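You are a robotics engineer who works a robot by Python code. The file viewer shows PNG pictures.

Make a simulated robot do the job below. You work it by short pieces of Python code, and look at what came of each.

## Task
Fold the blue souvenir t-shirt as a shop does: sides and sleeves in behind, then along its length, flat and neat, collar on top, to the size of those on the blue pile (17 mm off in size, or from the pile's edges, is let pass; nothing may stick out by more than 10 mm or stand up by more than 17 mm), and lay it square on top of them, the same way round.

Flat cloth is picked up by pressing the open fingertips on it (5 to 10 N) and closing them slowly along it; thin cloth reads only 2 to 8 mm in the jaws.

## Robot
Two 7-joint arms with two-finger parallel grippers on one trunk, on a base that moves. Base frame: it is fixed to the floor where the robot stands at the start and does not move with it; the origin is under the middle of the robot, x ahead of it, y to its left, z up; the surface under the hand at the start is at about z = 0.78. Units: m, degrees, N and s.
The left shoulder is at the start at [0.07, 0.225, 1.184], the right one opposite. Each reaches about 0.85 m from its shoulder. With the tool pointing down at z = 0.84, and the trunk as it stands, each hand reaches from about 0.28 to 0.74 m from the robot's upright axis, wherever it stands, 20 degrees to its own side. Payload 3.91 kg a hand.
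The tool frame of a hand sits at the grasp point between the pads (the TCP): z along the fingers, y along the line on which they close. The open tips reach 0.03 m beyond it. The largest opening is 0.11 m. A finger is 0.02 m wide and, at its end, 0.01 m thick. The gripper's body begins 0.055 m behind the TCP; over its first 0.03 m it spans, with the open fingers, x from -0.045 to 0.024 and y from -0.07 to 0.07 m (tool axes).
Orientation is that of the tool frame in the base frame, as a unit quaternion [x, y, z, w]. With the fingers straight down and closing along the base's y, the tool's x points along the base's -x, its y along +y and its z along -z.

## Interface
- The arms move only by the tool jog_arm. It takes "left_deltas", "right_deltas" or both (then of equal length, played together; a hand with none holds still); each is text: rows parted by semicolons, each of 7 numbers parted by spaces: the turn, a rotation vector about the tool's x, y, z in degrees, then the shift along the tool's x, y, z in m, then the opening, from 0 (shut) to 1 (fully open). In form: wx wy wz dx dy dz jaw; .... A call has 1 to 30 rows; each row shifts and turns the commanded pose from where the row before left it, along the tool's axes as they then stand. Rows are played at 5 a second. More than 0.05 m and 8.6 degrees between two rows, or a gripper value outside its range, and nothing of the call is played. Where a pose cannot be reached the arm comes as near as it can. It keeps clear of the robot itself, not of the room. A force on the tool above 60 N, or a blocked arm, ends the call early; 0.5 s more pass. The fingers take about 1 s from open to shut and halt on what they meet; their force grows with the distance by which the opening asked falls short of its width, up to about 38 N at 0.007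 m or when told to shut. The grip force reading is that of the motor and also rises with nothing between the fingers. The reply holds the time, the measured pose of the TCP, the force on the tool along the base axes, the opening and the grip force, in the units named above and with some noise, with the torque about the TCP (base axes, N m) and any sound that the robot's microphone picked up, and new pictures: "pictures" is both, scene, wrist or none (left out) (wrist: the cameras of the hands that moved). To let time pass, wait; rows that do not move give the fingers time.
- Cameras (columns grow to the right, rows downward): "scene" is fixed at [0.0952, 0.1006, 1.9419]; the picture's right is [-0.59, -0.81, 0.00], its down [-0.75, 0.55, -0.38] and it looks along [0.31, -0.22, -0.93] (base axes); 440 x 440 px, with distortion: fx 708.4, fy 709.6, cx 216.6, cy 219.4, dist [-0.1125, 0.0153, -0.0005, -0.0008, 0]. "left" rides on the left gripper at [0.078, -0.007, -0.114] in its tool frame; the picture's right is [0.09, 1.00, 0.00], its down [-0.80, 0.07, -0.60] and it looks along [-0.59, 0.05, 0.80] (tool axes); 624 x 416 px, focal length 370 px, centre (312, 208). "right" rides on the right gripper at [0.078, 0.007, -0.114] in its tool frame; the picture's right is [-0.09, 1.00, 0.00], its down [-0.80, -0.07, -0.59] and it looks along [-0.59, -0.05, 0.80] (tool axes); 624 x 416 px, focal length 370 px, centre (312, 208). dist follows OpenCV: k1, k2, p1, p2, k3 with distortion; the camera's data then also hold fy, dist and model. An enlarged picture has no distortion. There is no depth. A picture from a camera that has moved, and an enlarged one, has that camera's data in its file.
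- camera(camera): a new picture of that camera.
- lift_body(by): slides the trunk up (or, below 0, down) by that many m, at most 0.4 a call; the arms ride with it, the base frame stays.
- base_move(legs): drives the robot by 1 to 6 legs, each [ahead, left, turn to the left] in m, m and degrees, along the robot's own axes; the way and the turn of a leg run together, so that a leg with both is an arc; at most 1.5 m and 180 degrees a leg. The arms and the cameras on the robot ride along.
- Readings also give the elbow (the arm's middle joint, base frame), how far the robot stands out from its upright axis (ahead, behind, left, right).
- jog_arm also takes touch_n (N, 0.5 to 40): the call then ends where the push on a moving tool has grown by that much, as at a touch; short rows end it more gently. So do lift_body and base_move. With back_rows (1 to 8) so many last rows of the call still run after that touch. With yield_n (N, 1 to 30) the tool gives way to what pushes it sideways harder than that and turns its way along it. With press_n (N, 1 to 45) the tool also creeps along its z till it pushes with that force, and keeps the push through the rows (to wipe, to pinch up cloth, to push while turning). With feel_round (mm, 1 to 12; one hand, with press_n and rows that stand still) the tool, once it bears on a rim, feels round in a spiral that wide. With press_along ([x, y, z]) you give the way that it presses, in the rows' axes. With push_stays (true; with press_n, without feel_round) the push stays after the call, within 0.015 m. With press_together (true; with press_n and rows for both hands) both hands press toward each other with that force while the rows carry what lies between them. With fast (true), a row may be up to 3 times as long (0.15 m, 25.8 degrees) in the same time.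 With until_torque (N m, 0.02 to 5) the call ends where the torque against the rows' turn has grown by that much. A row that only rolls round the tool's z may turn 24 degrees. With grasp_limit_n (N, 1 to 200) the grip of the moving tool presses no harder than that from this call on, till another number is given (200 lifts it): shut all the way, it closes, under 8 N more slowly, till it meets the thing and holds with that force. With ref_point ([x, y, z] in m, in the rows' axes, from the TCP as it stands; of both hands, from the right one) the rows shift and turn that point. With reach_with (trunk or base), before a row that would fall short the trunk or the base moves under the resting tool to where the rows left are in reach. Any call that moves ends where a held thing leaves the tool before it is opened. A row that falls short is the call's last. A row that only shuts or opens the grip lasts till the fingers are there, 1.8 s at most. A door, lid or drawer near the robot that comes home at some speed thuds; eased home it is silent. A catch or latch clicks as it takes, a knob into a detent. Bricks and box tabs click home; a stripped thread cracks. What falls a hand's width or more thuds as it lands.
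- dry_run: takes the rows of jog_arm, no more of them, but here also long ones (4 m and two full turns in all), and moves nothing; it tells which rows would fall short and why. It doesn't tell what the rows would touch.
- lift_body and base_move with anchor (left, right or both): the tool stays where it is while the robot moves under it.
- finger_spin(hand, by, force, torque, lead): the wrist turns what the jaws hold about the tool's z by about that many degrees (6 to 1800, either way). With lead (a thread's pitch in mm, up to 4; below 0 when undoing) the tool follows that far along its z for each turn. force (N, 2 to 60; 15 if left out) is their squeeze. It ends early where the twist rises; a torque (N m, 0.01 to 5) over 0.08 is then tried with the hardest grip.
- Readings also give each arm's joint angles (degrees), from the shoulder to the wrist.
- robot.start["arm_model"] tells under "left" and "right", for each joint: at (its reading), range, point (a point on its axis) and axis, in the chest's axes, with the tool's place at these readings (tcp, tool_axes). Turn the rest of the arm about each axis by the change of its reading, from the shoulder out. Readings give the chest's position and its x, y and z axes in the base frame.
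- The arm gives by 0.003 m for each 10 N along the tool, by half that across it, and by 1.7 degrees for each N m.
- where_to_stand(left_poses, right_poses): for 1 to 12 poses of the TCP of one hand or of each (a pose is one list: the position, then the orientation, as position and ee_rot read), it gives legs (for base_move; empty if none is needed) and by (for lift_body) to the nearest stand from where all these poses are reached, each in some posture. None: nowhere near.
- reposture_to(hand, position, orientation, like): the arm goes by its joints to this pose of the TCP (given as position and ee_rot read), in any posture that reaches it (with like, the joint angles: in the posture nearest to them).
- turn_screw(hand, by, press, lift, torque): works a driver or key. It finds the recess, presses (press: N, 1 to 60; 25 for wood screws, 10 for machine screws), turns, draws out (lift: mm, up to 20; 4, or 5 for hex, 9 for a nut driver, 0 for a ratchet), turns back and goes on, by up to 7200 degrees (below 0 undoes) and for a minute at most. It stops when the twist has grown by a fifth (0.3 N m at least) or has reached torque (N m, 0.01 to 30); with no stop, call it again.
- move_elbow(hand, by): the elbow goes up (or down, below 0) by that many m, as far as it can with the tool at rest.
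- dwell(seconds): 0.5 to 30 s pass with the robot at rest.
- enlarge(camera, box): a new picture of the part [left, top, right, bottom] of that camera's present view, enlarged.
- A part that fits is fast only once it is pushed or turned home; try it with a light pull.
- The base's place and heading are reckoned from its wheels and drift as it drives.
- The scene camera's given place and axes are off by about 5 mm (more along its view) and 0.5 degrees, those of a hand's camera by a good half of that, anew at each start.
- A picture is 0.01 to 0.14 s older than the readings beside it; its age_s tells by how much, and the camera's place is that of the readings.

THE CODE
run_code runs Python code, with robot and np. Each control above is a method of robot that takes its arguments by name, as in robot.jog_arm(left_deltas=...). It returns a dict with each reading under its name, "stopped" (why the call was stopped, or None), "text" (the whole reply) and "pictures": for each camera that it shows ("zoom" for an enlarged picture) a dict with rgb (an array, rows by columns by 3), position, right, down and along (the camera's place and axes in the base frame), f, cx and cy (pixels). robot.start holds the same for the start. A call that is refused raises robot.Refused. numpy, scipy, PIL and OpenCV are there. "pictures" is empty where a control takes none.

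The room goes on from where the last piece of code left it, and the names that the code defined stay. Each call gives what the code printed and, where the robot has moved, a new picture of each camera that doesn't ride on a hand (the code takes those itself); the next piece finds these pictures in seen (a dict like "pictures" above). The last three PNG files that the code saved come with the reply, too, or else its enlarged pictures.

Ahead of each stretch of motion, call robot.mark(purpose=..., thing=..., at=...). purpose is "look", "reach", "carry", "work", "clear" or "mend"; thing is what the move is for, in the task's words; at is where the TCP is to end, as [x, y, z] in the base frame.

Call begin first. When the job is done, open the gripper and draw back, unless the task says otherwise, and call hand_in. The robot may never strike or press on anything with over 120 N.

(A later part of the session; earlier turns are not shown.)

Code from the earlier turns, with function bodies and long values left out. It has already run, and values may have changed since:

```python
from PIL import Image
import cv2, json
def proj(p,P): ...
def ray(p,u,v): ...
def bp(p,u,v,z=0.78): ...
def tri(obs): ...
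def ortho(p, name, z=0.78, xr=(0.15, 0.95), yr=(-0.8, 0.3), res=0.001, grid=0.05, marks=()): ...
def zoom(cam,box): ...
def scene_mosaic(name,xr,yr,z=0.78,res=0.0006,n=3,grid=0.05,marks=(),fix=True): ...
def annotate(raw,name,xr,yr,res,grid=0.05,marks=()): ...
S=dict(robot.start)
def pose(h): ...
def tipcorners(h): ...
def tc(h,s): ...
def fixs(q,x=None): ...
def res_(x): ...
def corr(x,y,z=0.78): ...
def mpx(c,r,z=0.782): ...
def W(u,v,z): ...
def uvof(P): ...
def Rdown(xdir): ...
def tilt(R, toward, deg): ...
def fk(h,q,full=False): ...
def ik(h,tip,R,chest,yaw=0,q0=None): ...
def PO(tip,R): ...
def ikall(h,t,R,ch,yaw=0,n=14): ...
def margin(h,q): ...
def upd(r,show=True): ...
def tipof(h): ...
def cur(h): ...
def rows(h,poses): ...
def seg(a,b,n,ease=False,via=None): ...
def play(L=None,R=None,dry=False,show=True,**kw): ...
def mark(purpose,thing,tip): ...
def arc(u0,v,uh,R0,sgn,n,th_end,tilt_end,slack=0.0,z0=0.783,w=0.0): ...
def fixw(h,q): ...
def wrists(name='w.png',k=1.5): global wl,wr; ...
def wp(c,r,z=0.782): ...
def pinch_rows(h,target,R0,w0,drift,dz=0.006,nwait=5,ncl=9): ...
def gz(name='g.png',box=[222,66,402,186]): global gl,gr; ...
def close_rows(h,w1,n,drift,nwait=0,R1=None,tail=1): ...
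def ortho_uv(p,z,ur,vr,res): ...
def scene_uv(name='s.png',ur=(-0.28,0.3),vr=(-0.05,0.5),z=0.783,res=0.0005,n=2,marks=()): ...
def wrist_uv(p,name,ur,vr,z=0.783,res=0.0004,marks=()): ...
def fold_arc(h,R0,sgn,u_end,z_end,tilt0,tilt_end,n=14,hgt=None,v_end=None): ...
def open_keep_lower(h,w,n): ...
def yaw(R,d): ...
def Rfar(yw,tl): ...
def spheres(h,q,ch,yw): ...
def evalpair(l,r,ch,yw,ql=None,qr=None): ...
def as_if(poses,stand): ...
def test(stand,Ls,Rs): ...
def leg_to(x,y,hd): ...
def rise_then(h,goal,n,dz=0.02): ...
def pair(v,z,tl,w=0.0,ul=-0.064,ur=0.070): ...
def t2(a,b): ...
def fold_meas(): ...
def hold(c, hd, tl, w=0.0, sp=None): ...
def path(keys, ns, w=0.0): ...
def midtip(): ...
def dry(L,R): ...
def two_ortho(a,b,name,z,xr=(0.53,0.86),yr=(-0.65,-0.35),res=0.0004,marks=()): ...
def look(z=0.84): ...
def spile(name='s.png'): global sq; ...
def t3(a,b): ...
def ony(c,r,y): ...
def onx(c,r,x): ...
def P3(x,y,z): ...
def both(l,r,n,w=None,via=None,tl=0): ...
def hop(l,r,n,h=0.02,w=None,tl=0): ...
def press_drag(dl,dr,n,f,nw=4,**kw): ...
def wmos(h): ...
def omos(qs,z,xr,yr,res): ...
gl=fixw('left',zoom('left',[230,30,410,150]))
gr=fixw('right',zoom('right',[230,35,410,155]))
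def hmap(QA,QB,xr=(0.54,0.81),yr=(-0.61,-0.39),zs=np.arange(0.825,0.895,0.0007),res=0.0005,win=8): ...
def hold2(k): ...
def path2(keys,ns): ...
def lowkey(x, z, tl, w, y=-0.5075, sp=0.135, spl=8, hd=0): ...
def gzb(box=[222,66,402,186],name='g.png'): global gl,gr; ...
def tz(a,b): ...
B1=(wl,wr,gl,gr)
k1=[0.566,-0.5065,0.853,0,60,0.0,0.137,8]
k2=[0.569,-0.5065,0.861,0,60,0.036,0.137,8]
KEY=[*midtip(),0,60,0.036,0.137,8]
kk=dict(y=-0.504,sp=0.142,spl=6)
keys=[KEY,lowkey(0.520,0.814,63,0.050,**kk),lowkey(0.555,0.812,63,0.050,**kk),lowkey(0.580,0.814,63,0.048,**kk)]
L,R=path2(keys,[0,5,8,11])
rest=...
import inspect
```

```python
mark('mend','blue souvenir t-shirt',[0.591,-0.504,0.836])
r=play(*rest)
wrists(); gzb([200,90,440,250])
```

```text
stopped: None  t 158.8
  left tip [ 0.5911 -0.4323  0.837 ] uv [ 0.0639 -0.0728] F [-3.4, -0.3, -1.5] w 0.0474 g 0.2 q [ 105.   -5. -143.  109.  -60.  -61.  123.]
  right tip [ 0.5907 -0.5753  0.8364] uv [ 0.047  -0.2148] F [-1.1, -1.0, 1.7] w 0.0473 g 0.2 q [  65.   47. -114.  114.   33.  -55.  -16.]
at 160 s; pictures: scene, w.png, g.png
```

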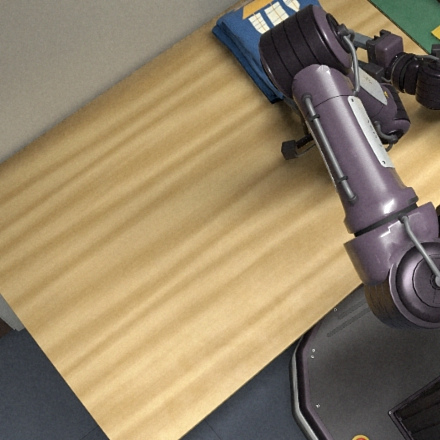

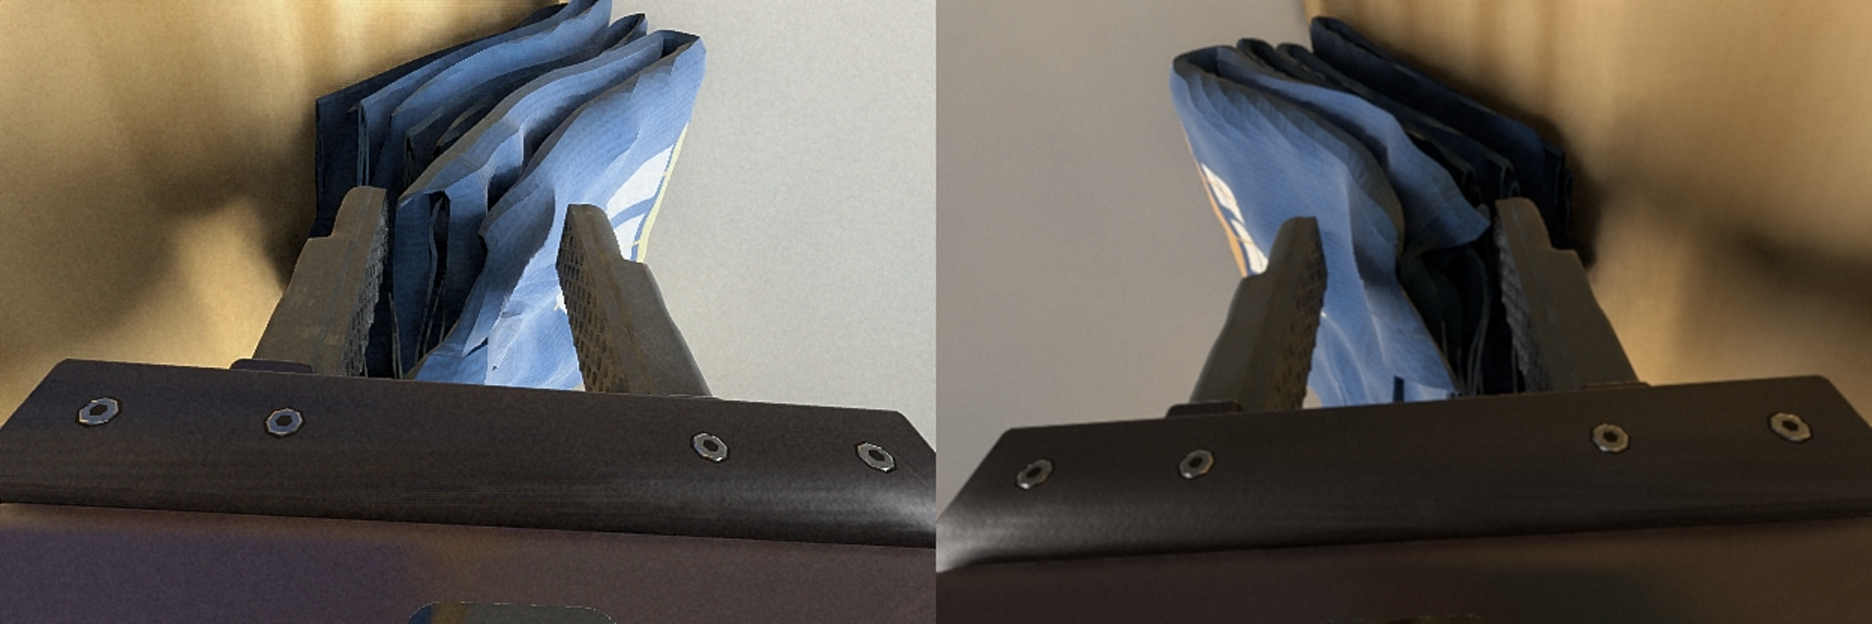

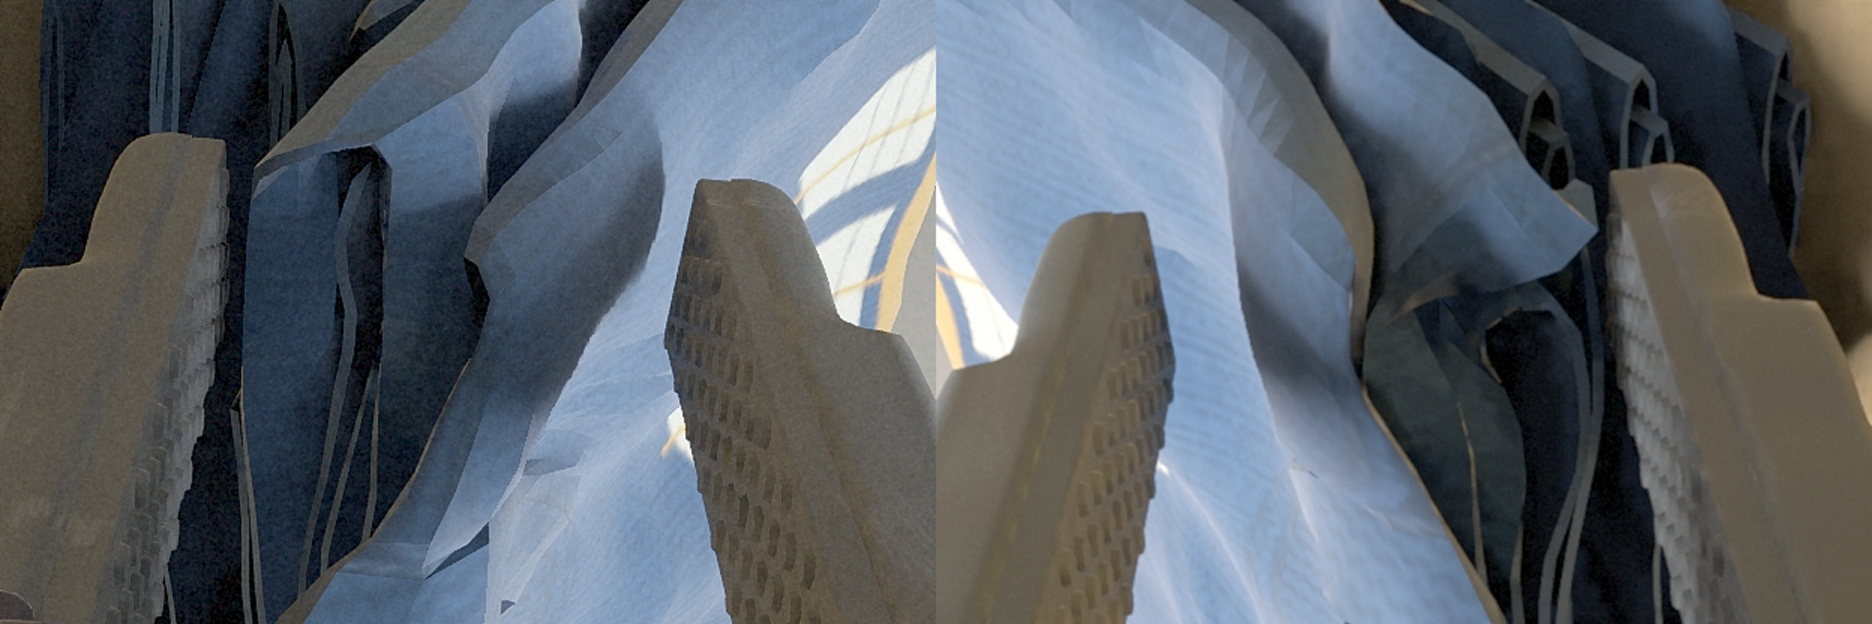

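```python
k0=list(keys[-1])
ks=[k0,lowkey(0.581,0.829,64,0.028,**kk),lowkey(0.585,0.841,65,0.008,**kk),[0.588,-0.504,0.846,0,65,0.0,0.142,6],[0.588,-0.504,0.846,0,65,0.0,0.142,6]]
L,R=path2(ks,[0,3,6,8,10])
if dry(L,R):
    mark('mend','blue souvenir t-shirt',[0.588,-0.504,0.846])
    r=play(L,R,grasp_limit_n=20); KEY=ks[-1]
    wrists(); gzb([200,90,440,250])
```

```text
every row is in reach
stopped: None  t 162.9
  left tip [ 0.5882 -0.4332  0.8448] uv [ 0.0609 -0.0734] F [-1.8, 0.5, -0.6] w 0.007 g 21.3 q [  99.    3. -136.  110.  -64.  -68.  115.]
  right tip [ 0.5879 -0.5748  0.8458] uv [ 0.0443 -0.214 ] F [0.0, -1.5, 1.1] w 0.0073 g 20.4 q [  66.   47. -116.  116.   37.  -55.  -19.]
at 163 s; pictures: scene, w.png, g.png
```

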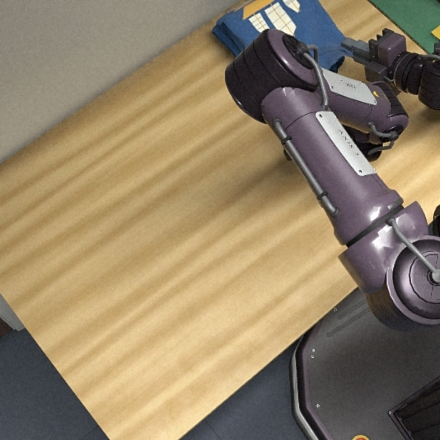

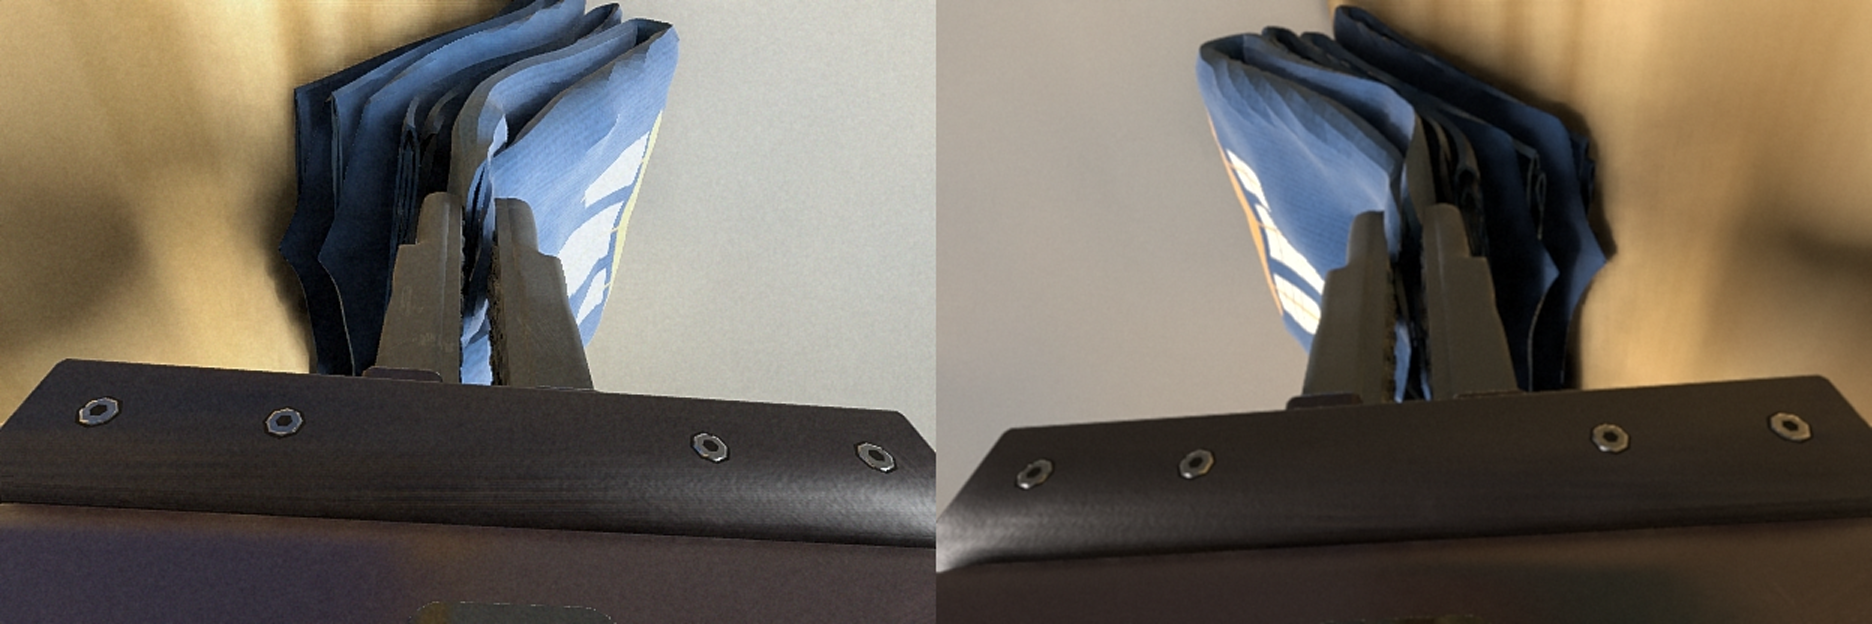

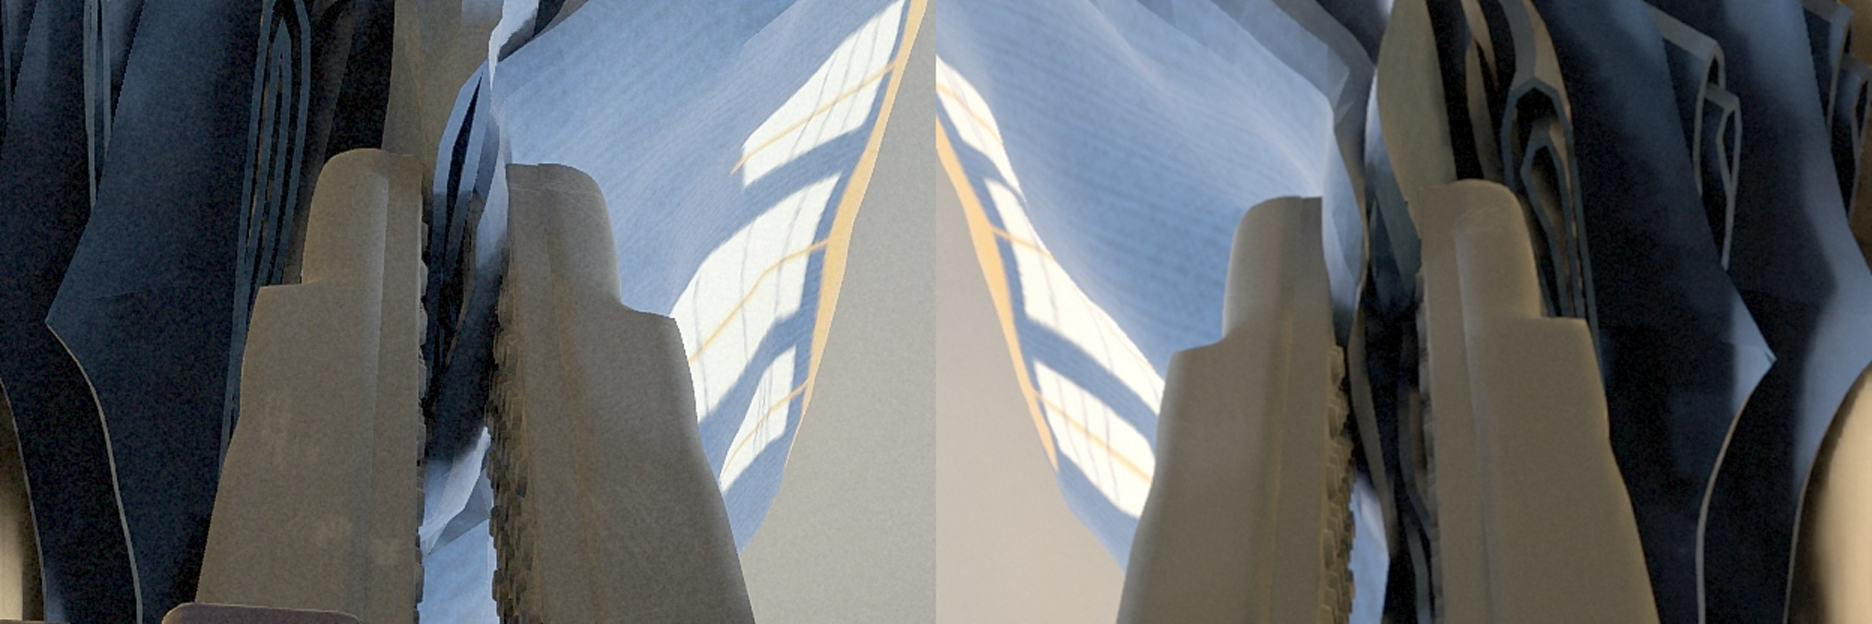

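```python
spile('s0.png'); sq0=sq; wl0,wr0=wl,wr
ks=[KEY,[0.596,-0.5035,0.853,0,66,0.0,0.142,6],[0.622,-0.502,0.857,0,68,0.0,0.142,6]]
L,R=path2(ks,[0,2,6])
if dry(L,R):
    mark('mend','blue souvenir t-shirt',[0.622,-0.502,0.857])
    r=play(L,R); KEY=ks[-1]
    wrists(); spile()
```

```text
every row is in reach
stopped: None  t 165.2
  left tip [ 0.6216 -0.4309  0.8578] uv [ 0.0943 -0.0749] F [-3.1, 0.3, -1.0] w 0.007 g 22.0 q [ 104.    3. -141.  107.  -53.  -67.  108.]
  right tip [ 0.6226 -0.5735  0.8577] uv [ 0.0789 -0.2167] F [-2.2, -1.3, 2.3] w 0.0073 g 21.0 q [  66.   45. -113.  111.   36.  -53.  -18.]
at 166 s; pictures: scene, s0.png, w.png, s.png
```

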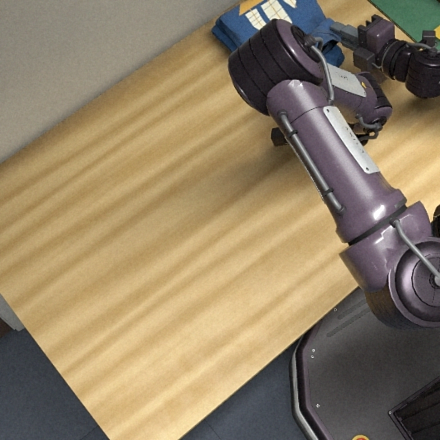

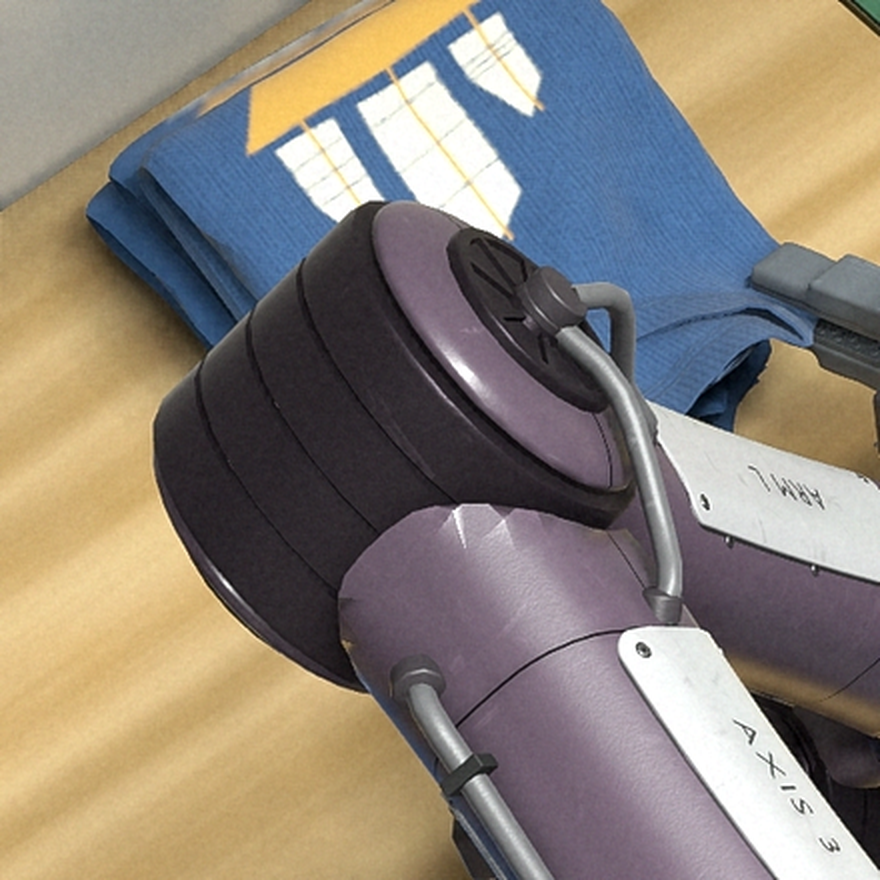

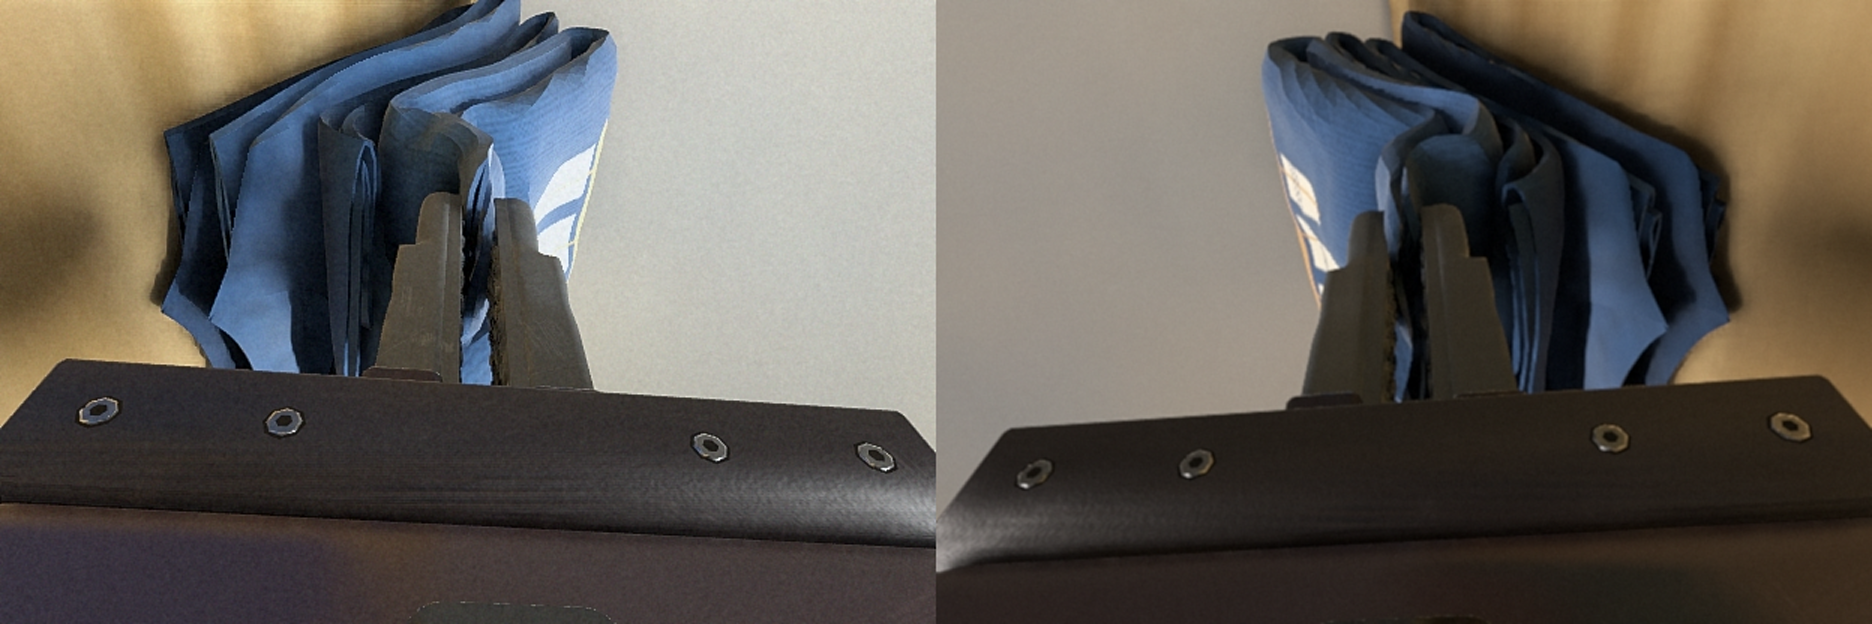

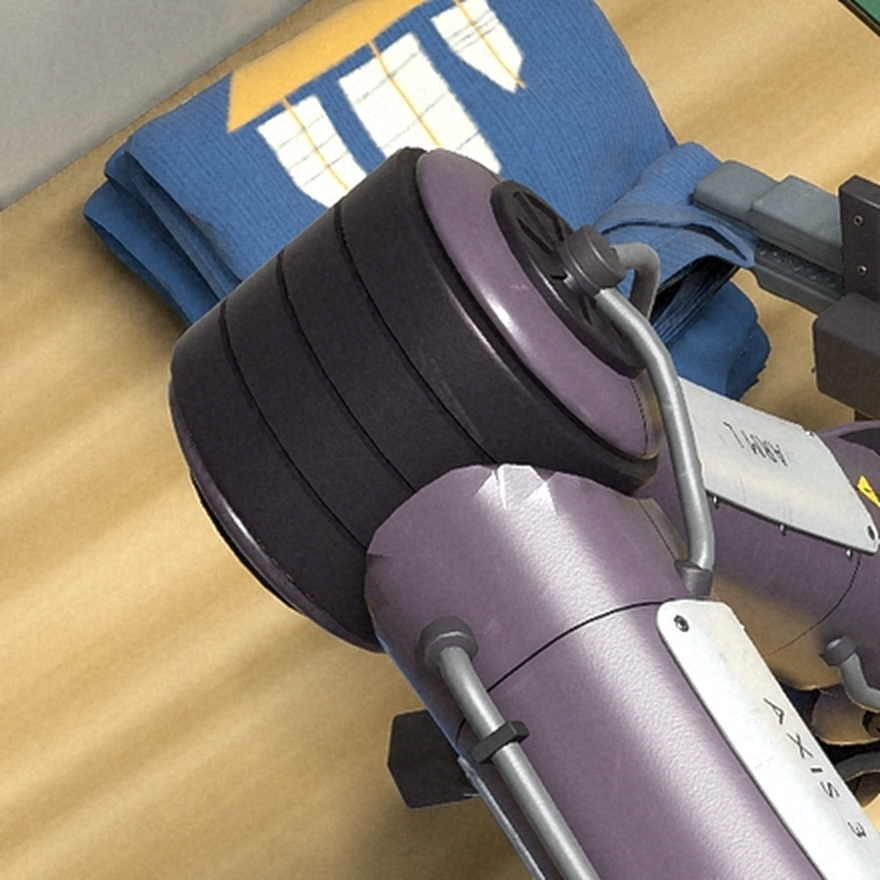

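```python
def gz2(bl,br,name='g.png',gam=0.6):
    global gl,gr
    gl=fixw('left',zoom('left',bl)); gr=fixw('right',zoom('right',br))
    im=np.hstack([gl['rgb'],gr['rgb']]).astype(float); im=255*(im/255)**gam
    Image.fromarray(cv2.resize(im.astype(np.uint8),None,fx=1.5,fy=1.5,interpolation=cv2.INTER_CUBIC)).save(name)
gz2([90,0,450,240],[190,0,550,240],'g1.png')
gz2([195,0,425,153],[205,0,435,153],'g.png')
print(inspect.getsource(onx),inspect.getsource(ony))
import glob,os
print(sorted([(round(os.path.getmtime(f))%100000,f) for f in glob.glob('*.png')]))
```

```text
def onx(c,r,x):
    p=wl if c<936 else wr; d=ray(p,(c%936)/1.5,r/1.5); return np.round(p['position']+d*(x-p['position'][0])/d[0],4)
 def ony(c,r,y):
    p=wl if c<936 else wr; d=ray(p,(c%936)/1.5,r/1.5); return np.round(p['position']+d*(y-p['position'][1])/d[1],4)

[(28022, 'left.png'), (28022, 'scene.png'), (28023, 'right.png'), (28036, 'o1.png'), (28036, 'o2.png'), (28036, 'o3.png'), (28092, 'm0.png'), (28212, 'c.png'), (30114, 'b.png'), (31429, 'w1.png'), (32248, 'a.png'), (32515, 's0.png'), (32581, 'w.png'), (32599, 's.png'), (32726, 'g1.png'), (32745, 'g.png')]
at 169 s; pictures: g1.png, g.png
```

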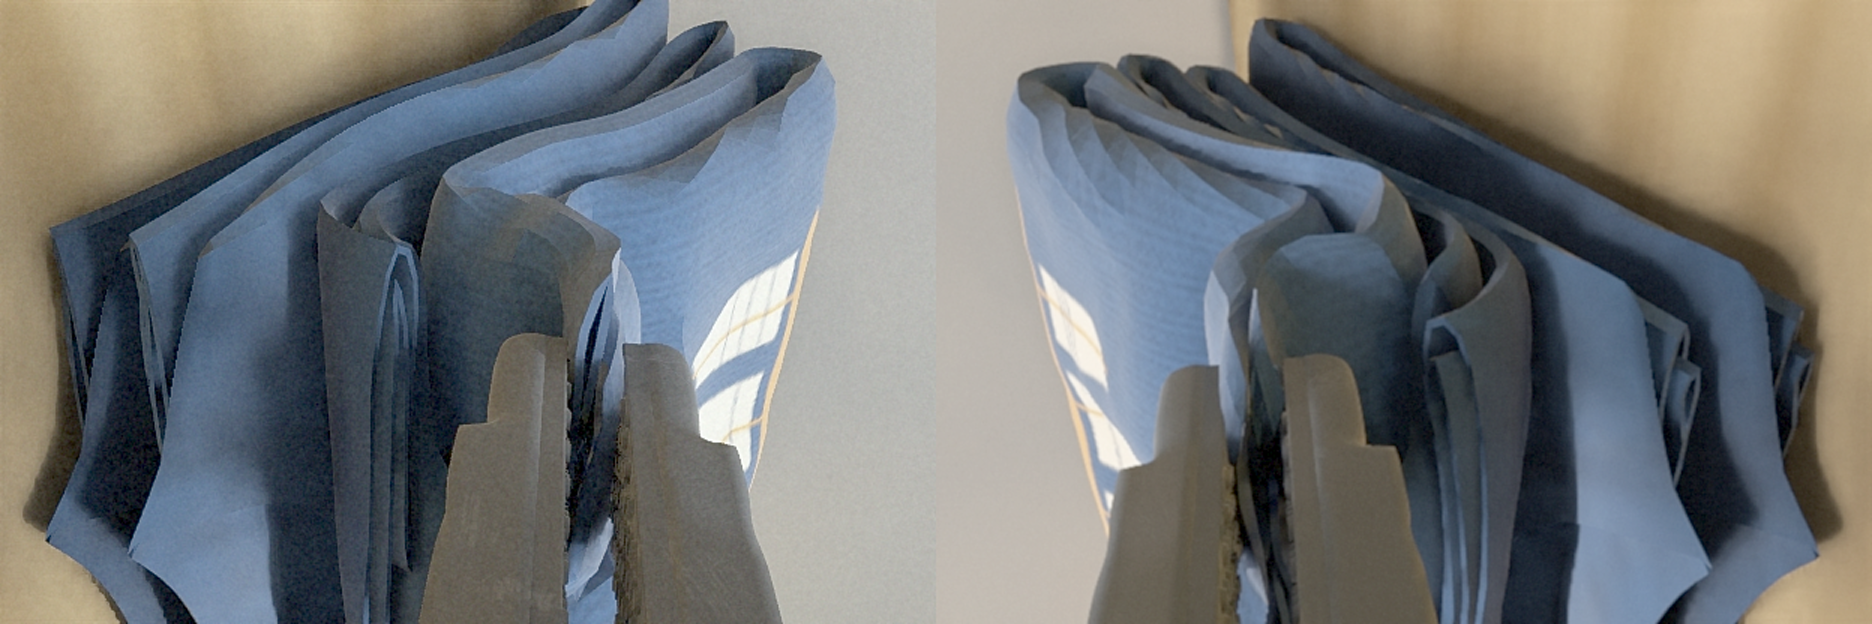

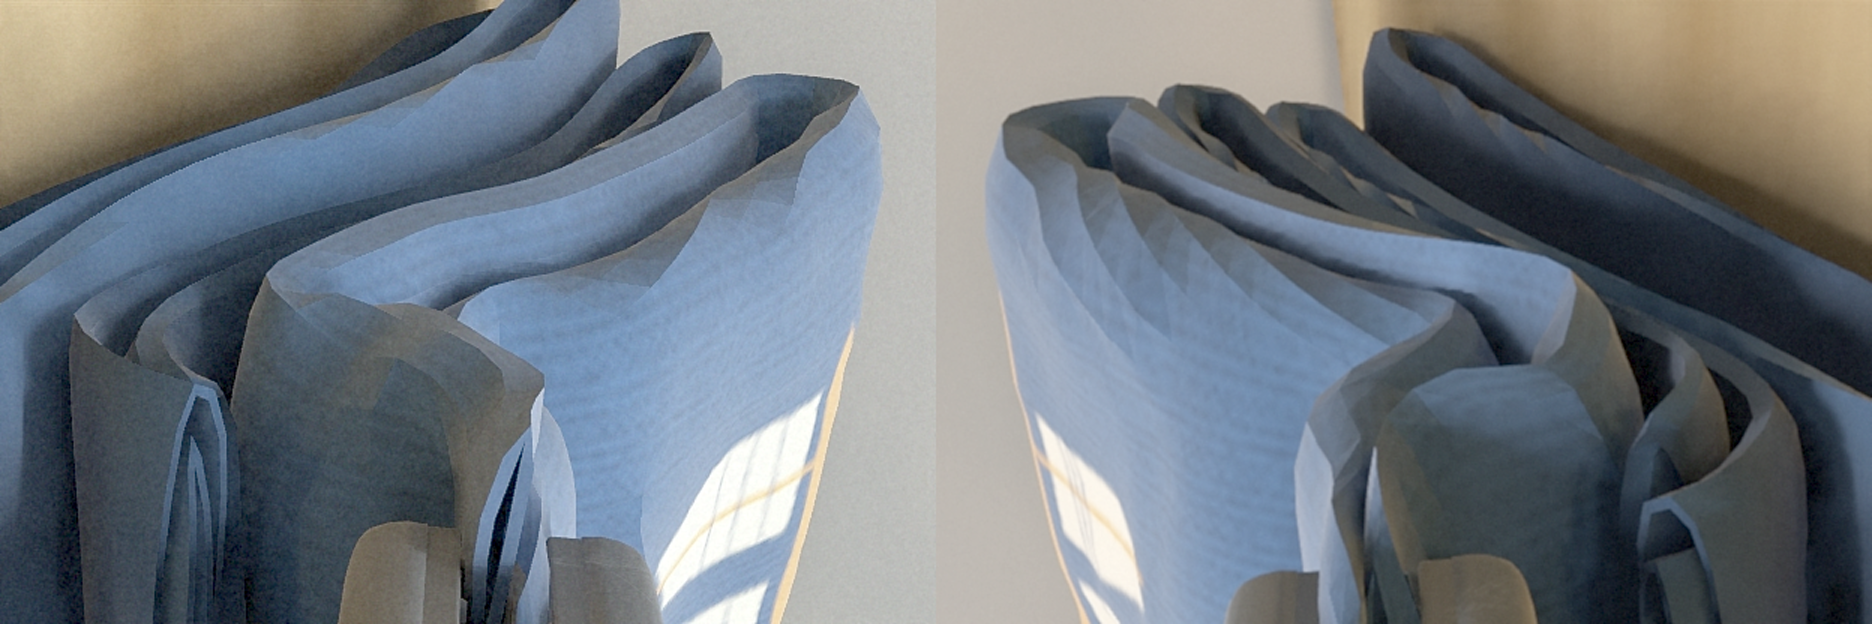

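```python
z=fixs(zoom('scene',[290,20,365,95])); im=255*(z['rgb']/255.)**0.6
Image.fromarray(im.astype(np.uint8)).resize((1000,1000),Image.LANCZOS).save('s1.png')
gz2([200,150,380,270],[260,150,440,270],'g.png',0.5)
print('3rd hem L',ony(367,143,-0.412),'low point',ony(320,122,-0.412),' R',ony(1508,190,-0.592),ony(1560,160,-0.592))
print('2nd hem L',ony(210,137,-0.411),'collar',ony(210,318,-0.454),'1st',ony(165,130,-0.41),ony(162,311,-0.454))
print('2nd hem R',ony(1652,185,-0.593),'collar',ony(1667,328,-0.554),'1st',ony(1720,172,-0.593),ony(1729,319,-0.554))
print('folds L',ony(555,13,-0.412),ony(605,28,-0.414),'R',ony(1330,33,-0.592),ony(1285,38,-0.595))
```

```text
3rd hem L [ 0.6178 -0.412   0.827 ] low point [ 0.6219 -0.412   0.8089]  R [ 0.6052 -0.592   0.8378] [ 0.6116 -0.592   0.8181]
2nd hem L [ 0.5967 -0.411   0.7917] collar [ 0.5732 -0.454   0.8002] 1st [ 0.5922 -0.41    0.7813] [ 0.5693 -0.454   0.7867]
2nd hem R [ 0.5879 -0.593   0.808 ] collar [ 0.5746 -0.554   0.8042] 1st [ 0.5845 -0.593   0.7904] [ 0.5698 -0.554   0.7874]
folds L [ 0.7862 -0.412   0.8336] [ 0.7863 -0.414   0.8591] R [ 0.7689 -0.592   0.8368] [ 0.765  -0.595   0.8585]
at 172 s; pictures: s1.png, g.png
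```

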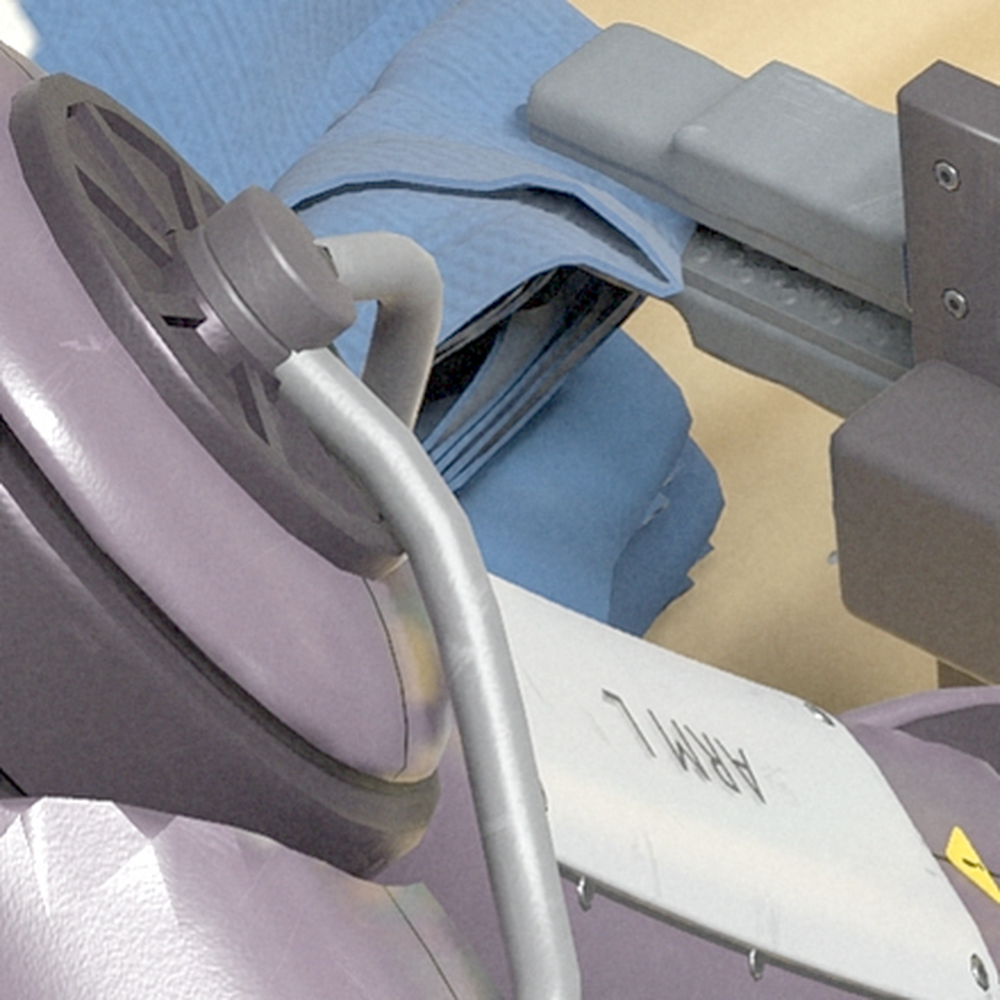

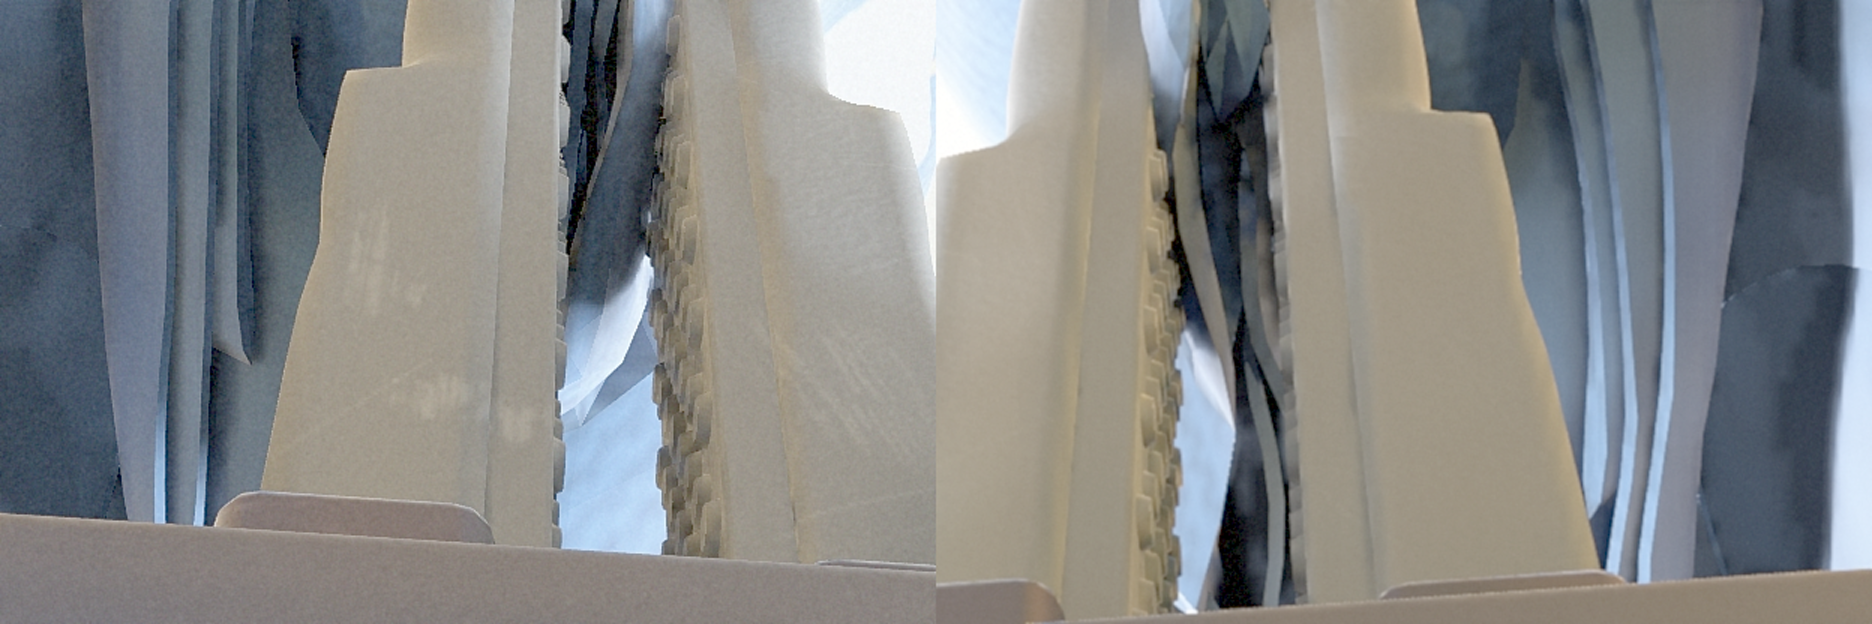

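```python
ks=[KEY,[0.614,-0.502,0.884,0,64,0.0,0.142,6]]
L,R=path2(ks,[0,4])
if dry(L,R):
    mark('mend','blue souvenir t-shirt',[0.614,-0.502,0.884])
    r=play(L,R); KEY=ks[-1]
    wrists(); spile(); gz2([40,0,400,240],[240,0,600,240],'g.png')
```

```text
every row is in reach
stopped: None  t 175.1
  left tip [ 0.6135 -0.4303  0.8838] uv [ 0.0864 -0.0734] F [-1.1, 0.3, -1.0] w 0.007 g 21.8 q [ 106.   10. -134.  113.  -55.  -64.  102.]
  right tip [ 0.6144 -0.5724  0.884 ] uv [ 0.071  -0.2146] F [-0.5, -1.9, 0.5] w 0.0073 g 20.4 q [  67.   50. -104.  117.   16.  -57.   -8.]
at 175 s; pictures: scene, w.png, s.png, g.png
```

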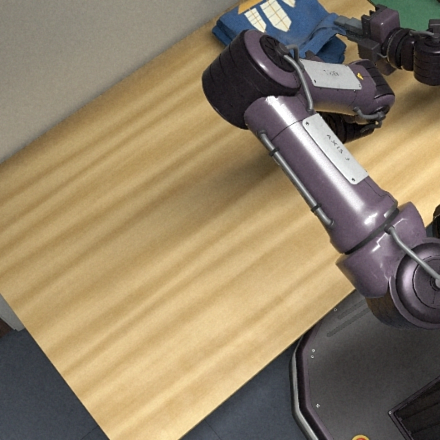

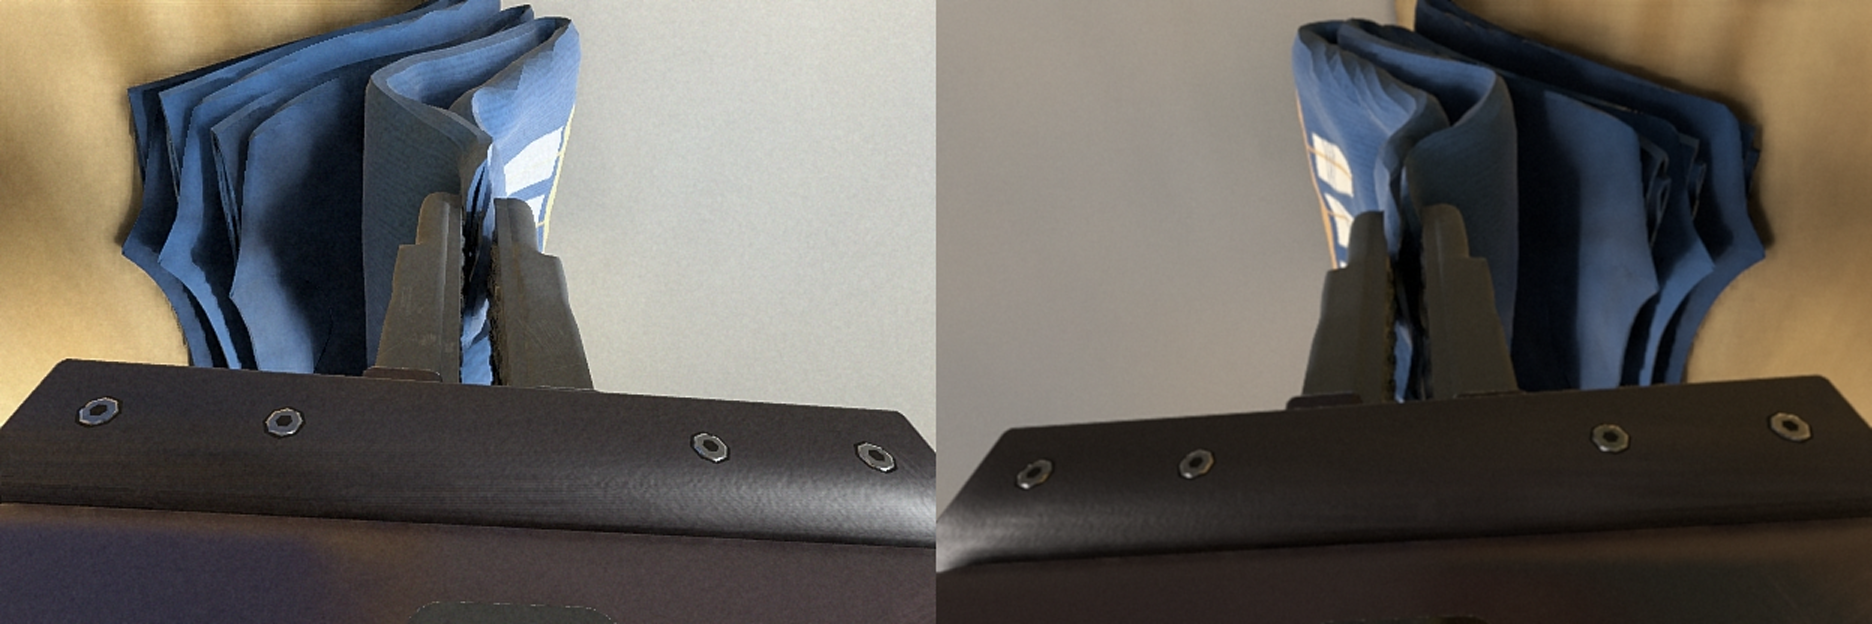

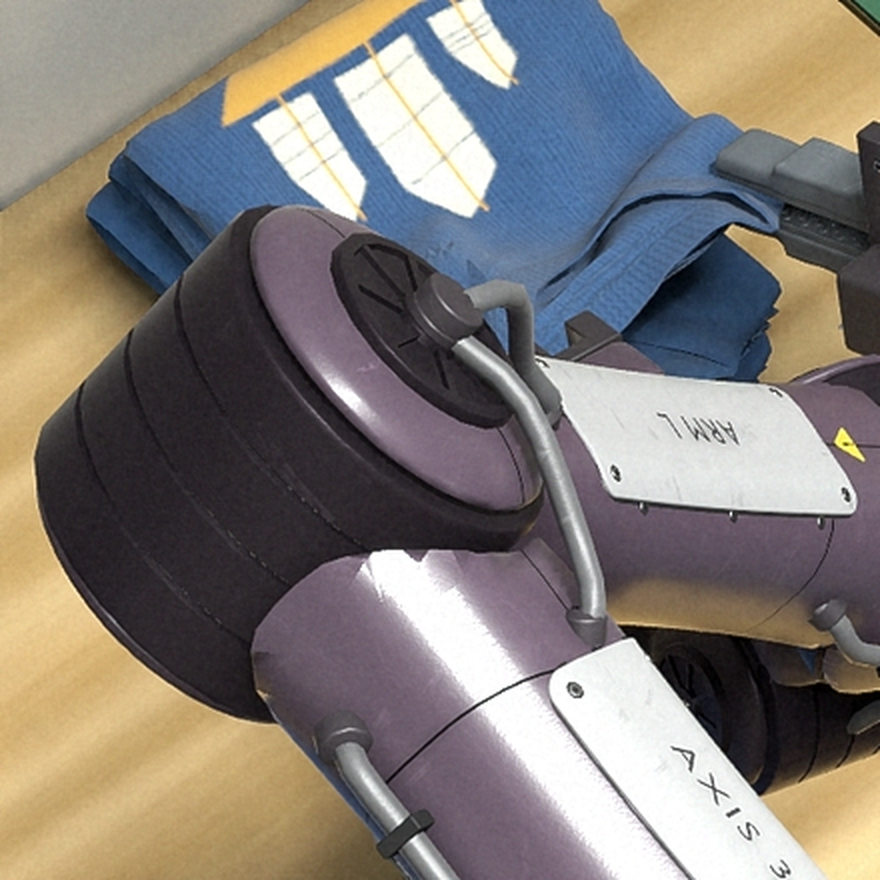

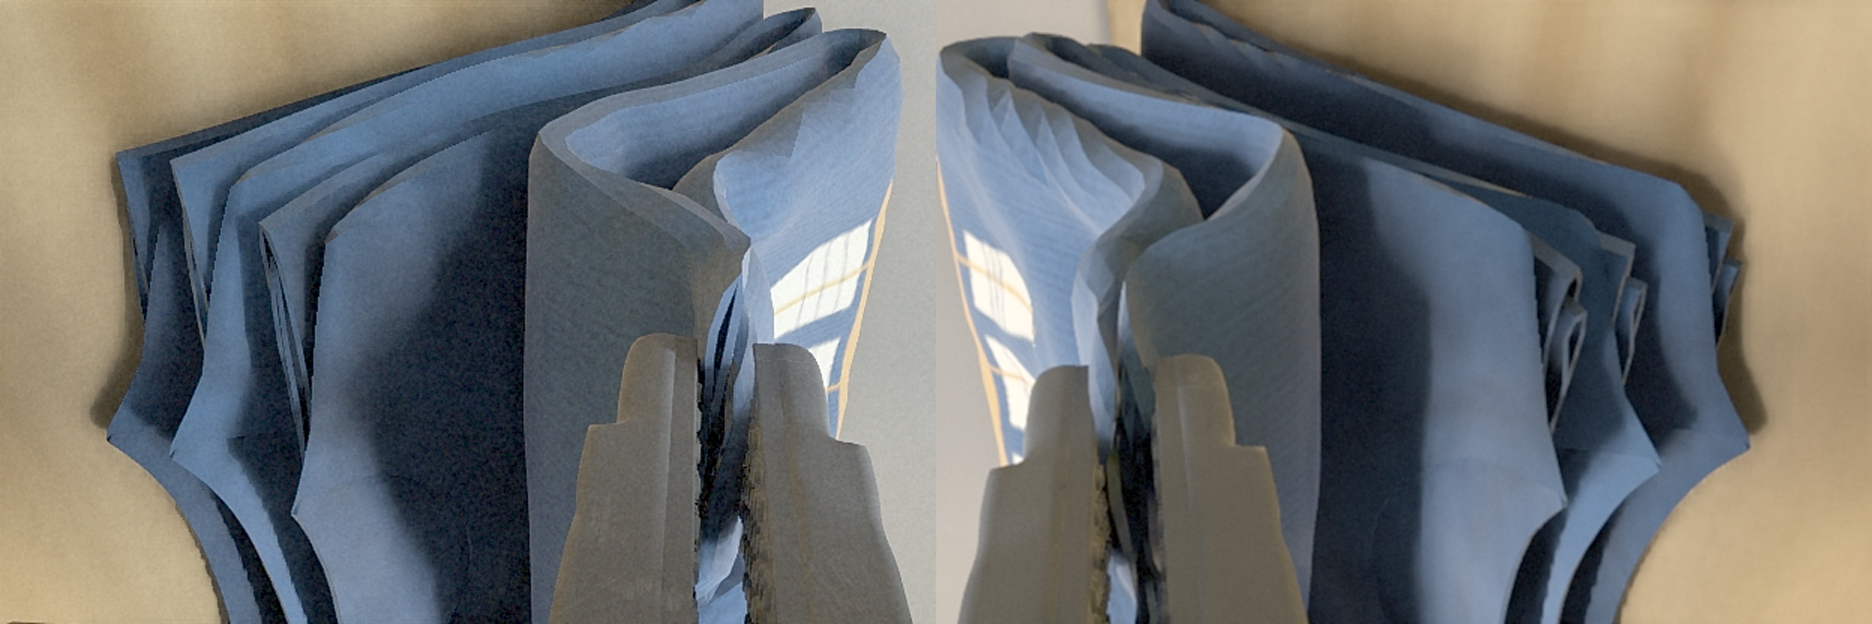

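```python
print('3rd: hem L',ony(211,129,-0.412),'collar',ony(230,295,-0.454),ony(1658,291,-0.554))
K=lambda x,z,tl,y=-0.502,w=0.0,hd=0,sp=0.142:[x,y,z,hd,tl,w,sp,6]
ks=[KEY,K(0.648,0.937,57),K(0.70,0.984,52),K(0.75,1.012,50),K(0.785,1.017,50)]
L,R=path2(ks,[0,3,6,9,12])
if dry(L,R):
    mark('mend','blue souvenir t-shirt',[0.785,-0.502,1.017])
    r=play(L,R); KEY=ks[-1]
    wrists(); spile()
```

```text
3rd: hem L [ 0.5891 -0.412   0.8146] collar [ 0.5717 -0.454   0.8272] [ 0.5745 -0.554   0.8255]
every row is in reach
stopped: None  t 178.2
  left tip [ 0.7842 -0.4314  1.0177] uv [ 0.2558 -0.0941] F [-2.1, 1.9, -1.2] w 0.007 g 22.1 q [ 117.   17. -124.   83.  -44.  -17.   68.]
  right tip [ 0.7843 -0.573   1.0171] uv [ 0.2397 -0.2348] F [-0.5, -1.3, 1.5] w 0.0072 g 20.6 q [ 78.  28. -66.  78. -56. -38.  20.]
at 178 s; pictures: scene, w.png, s.png
```

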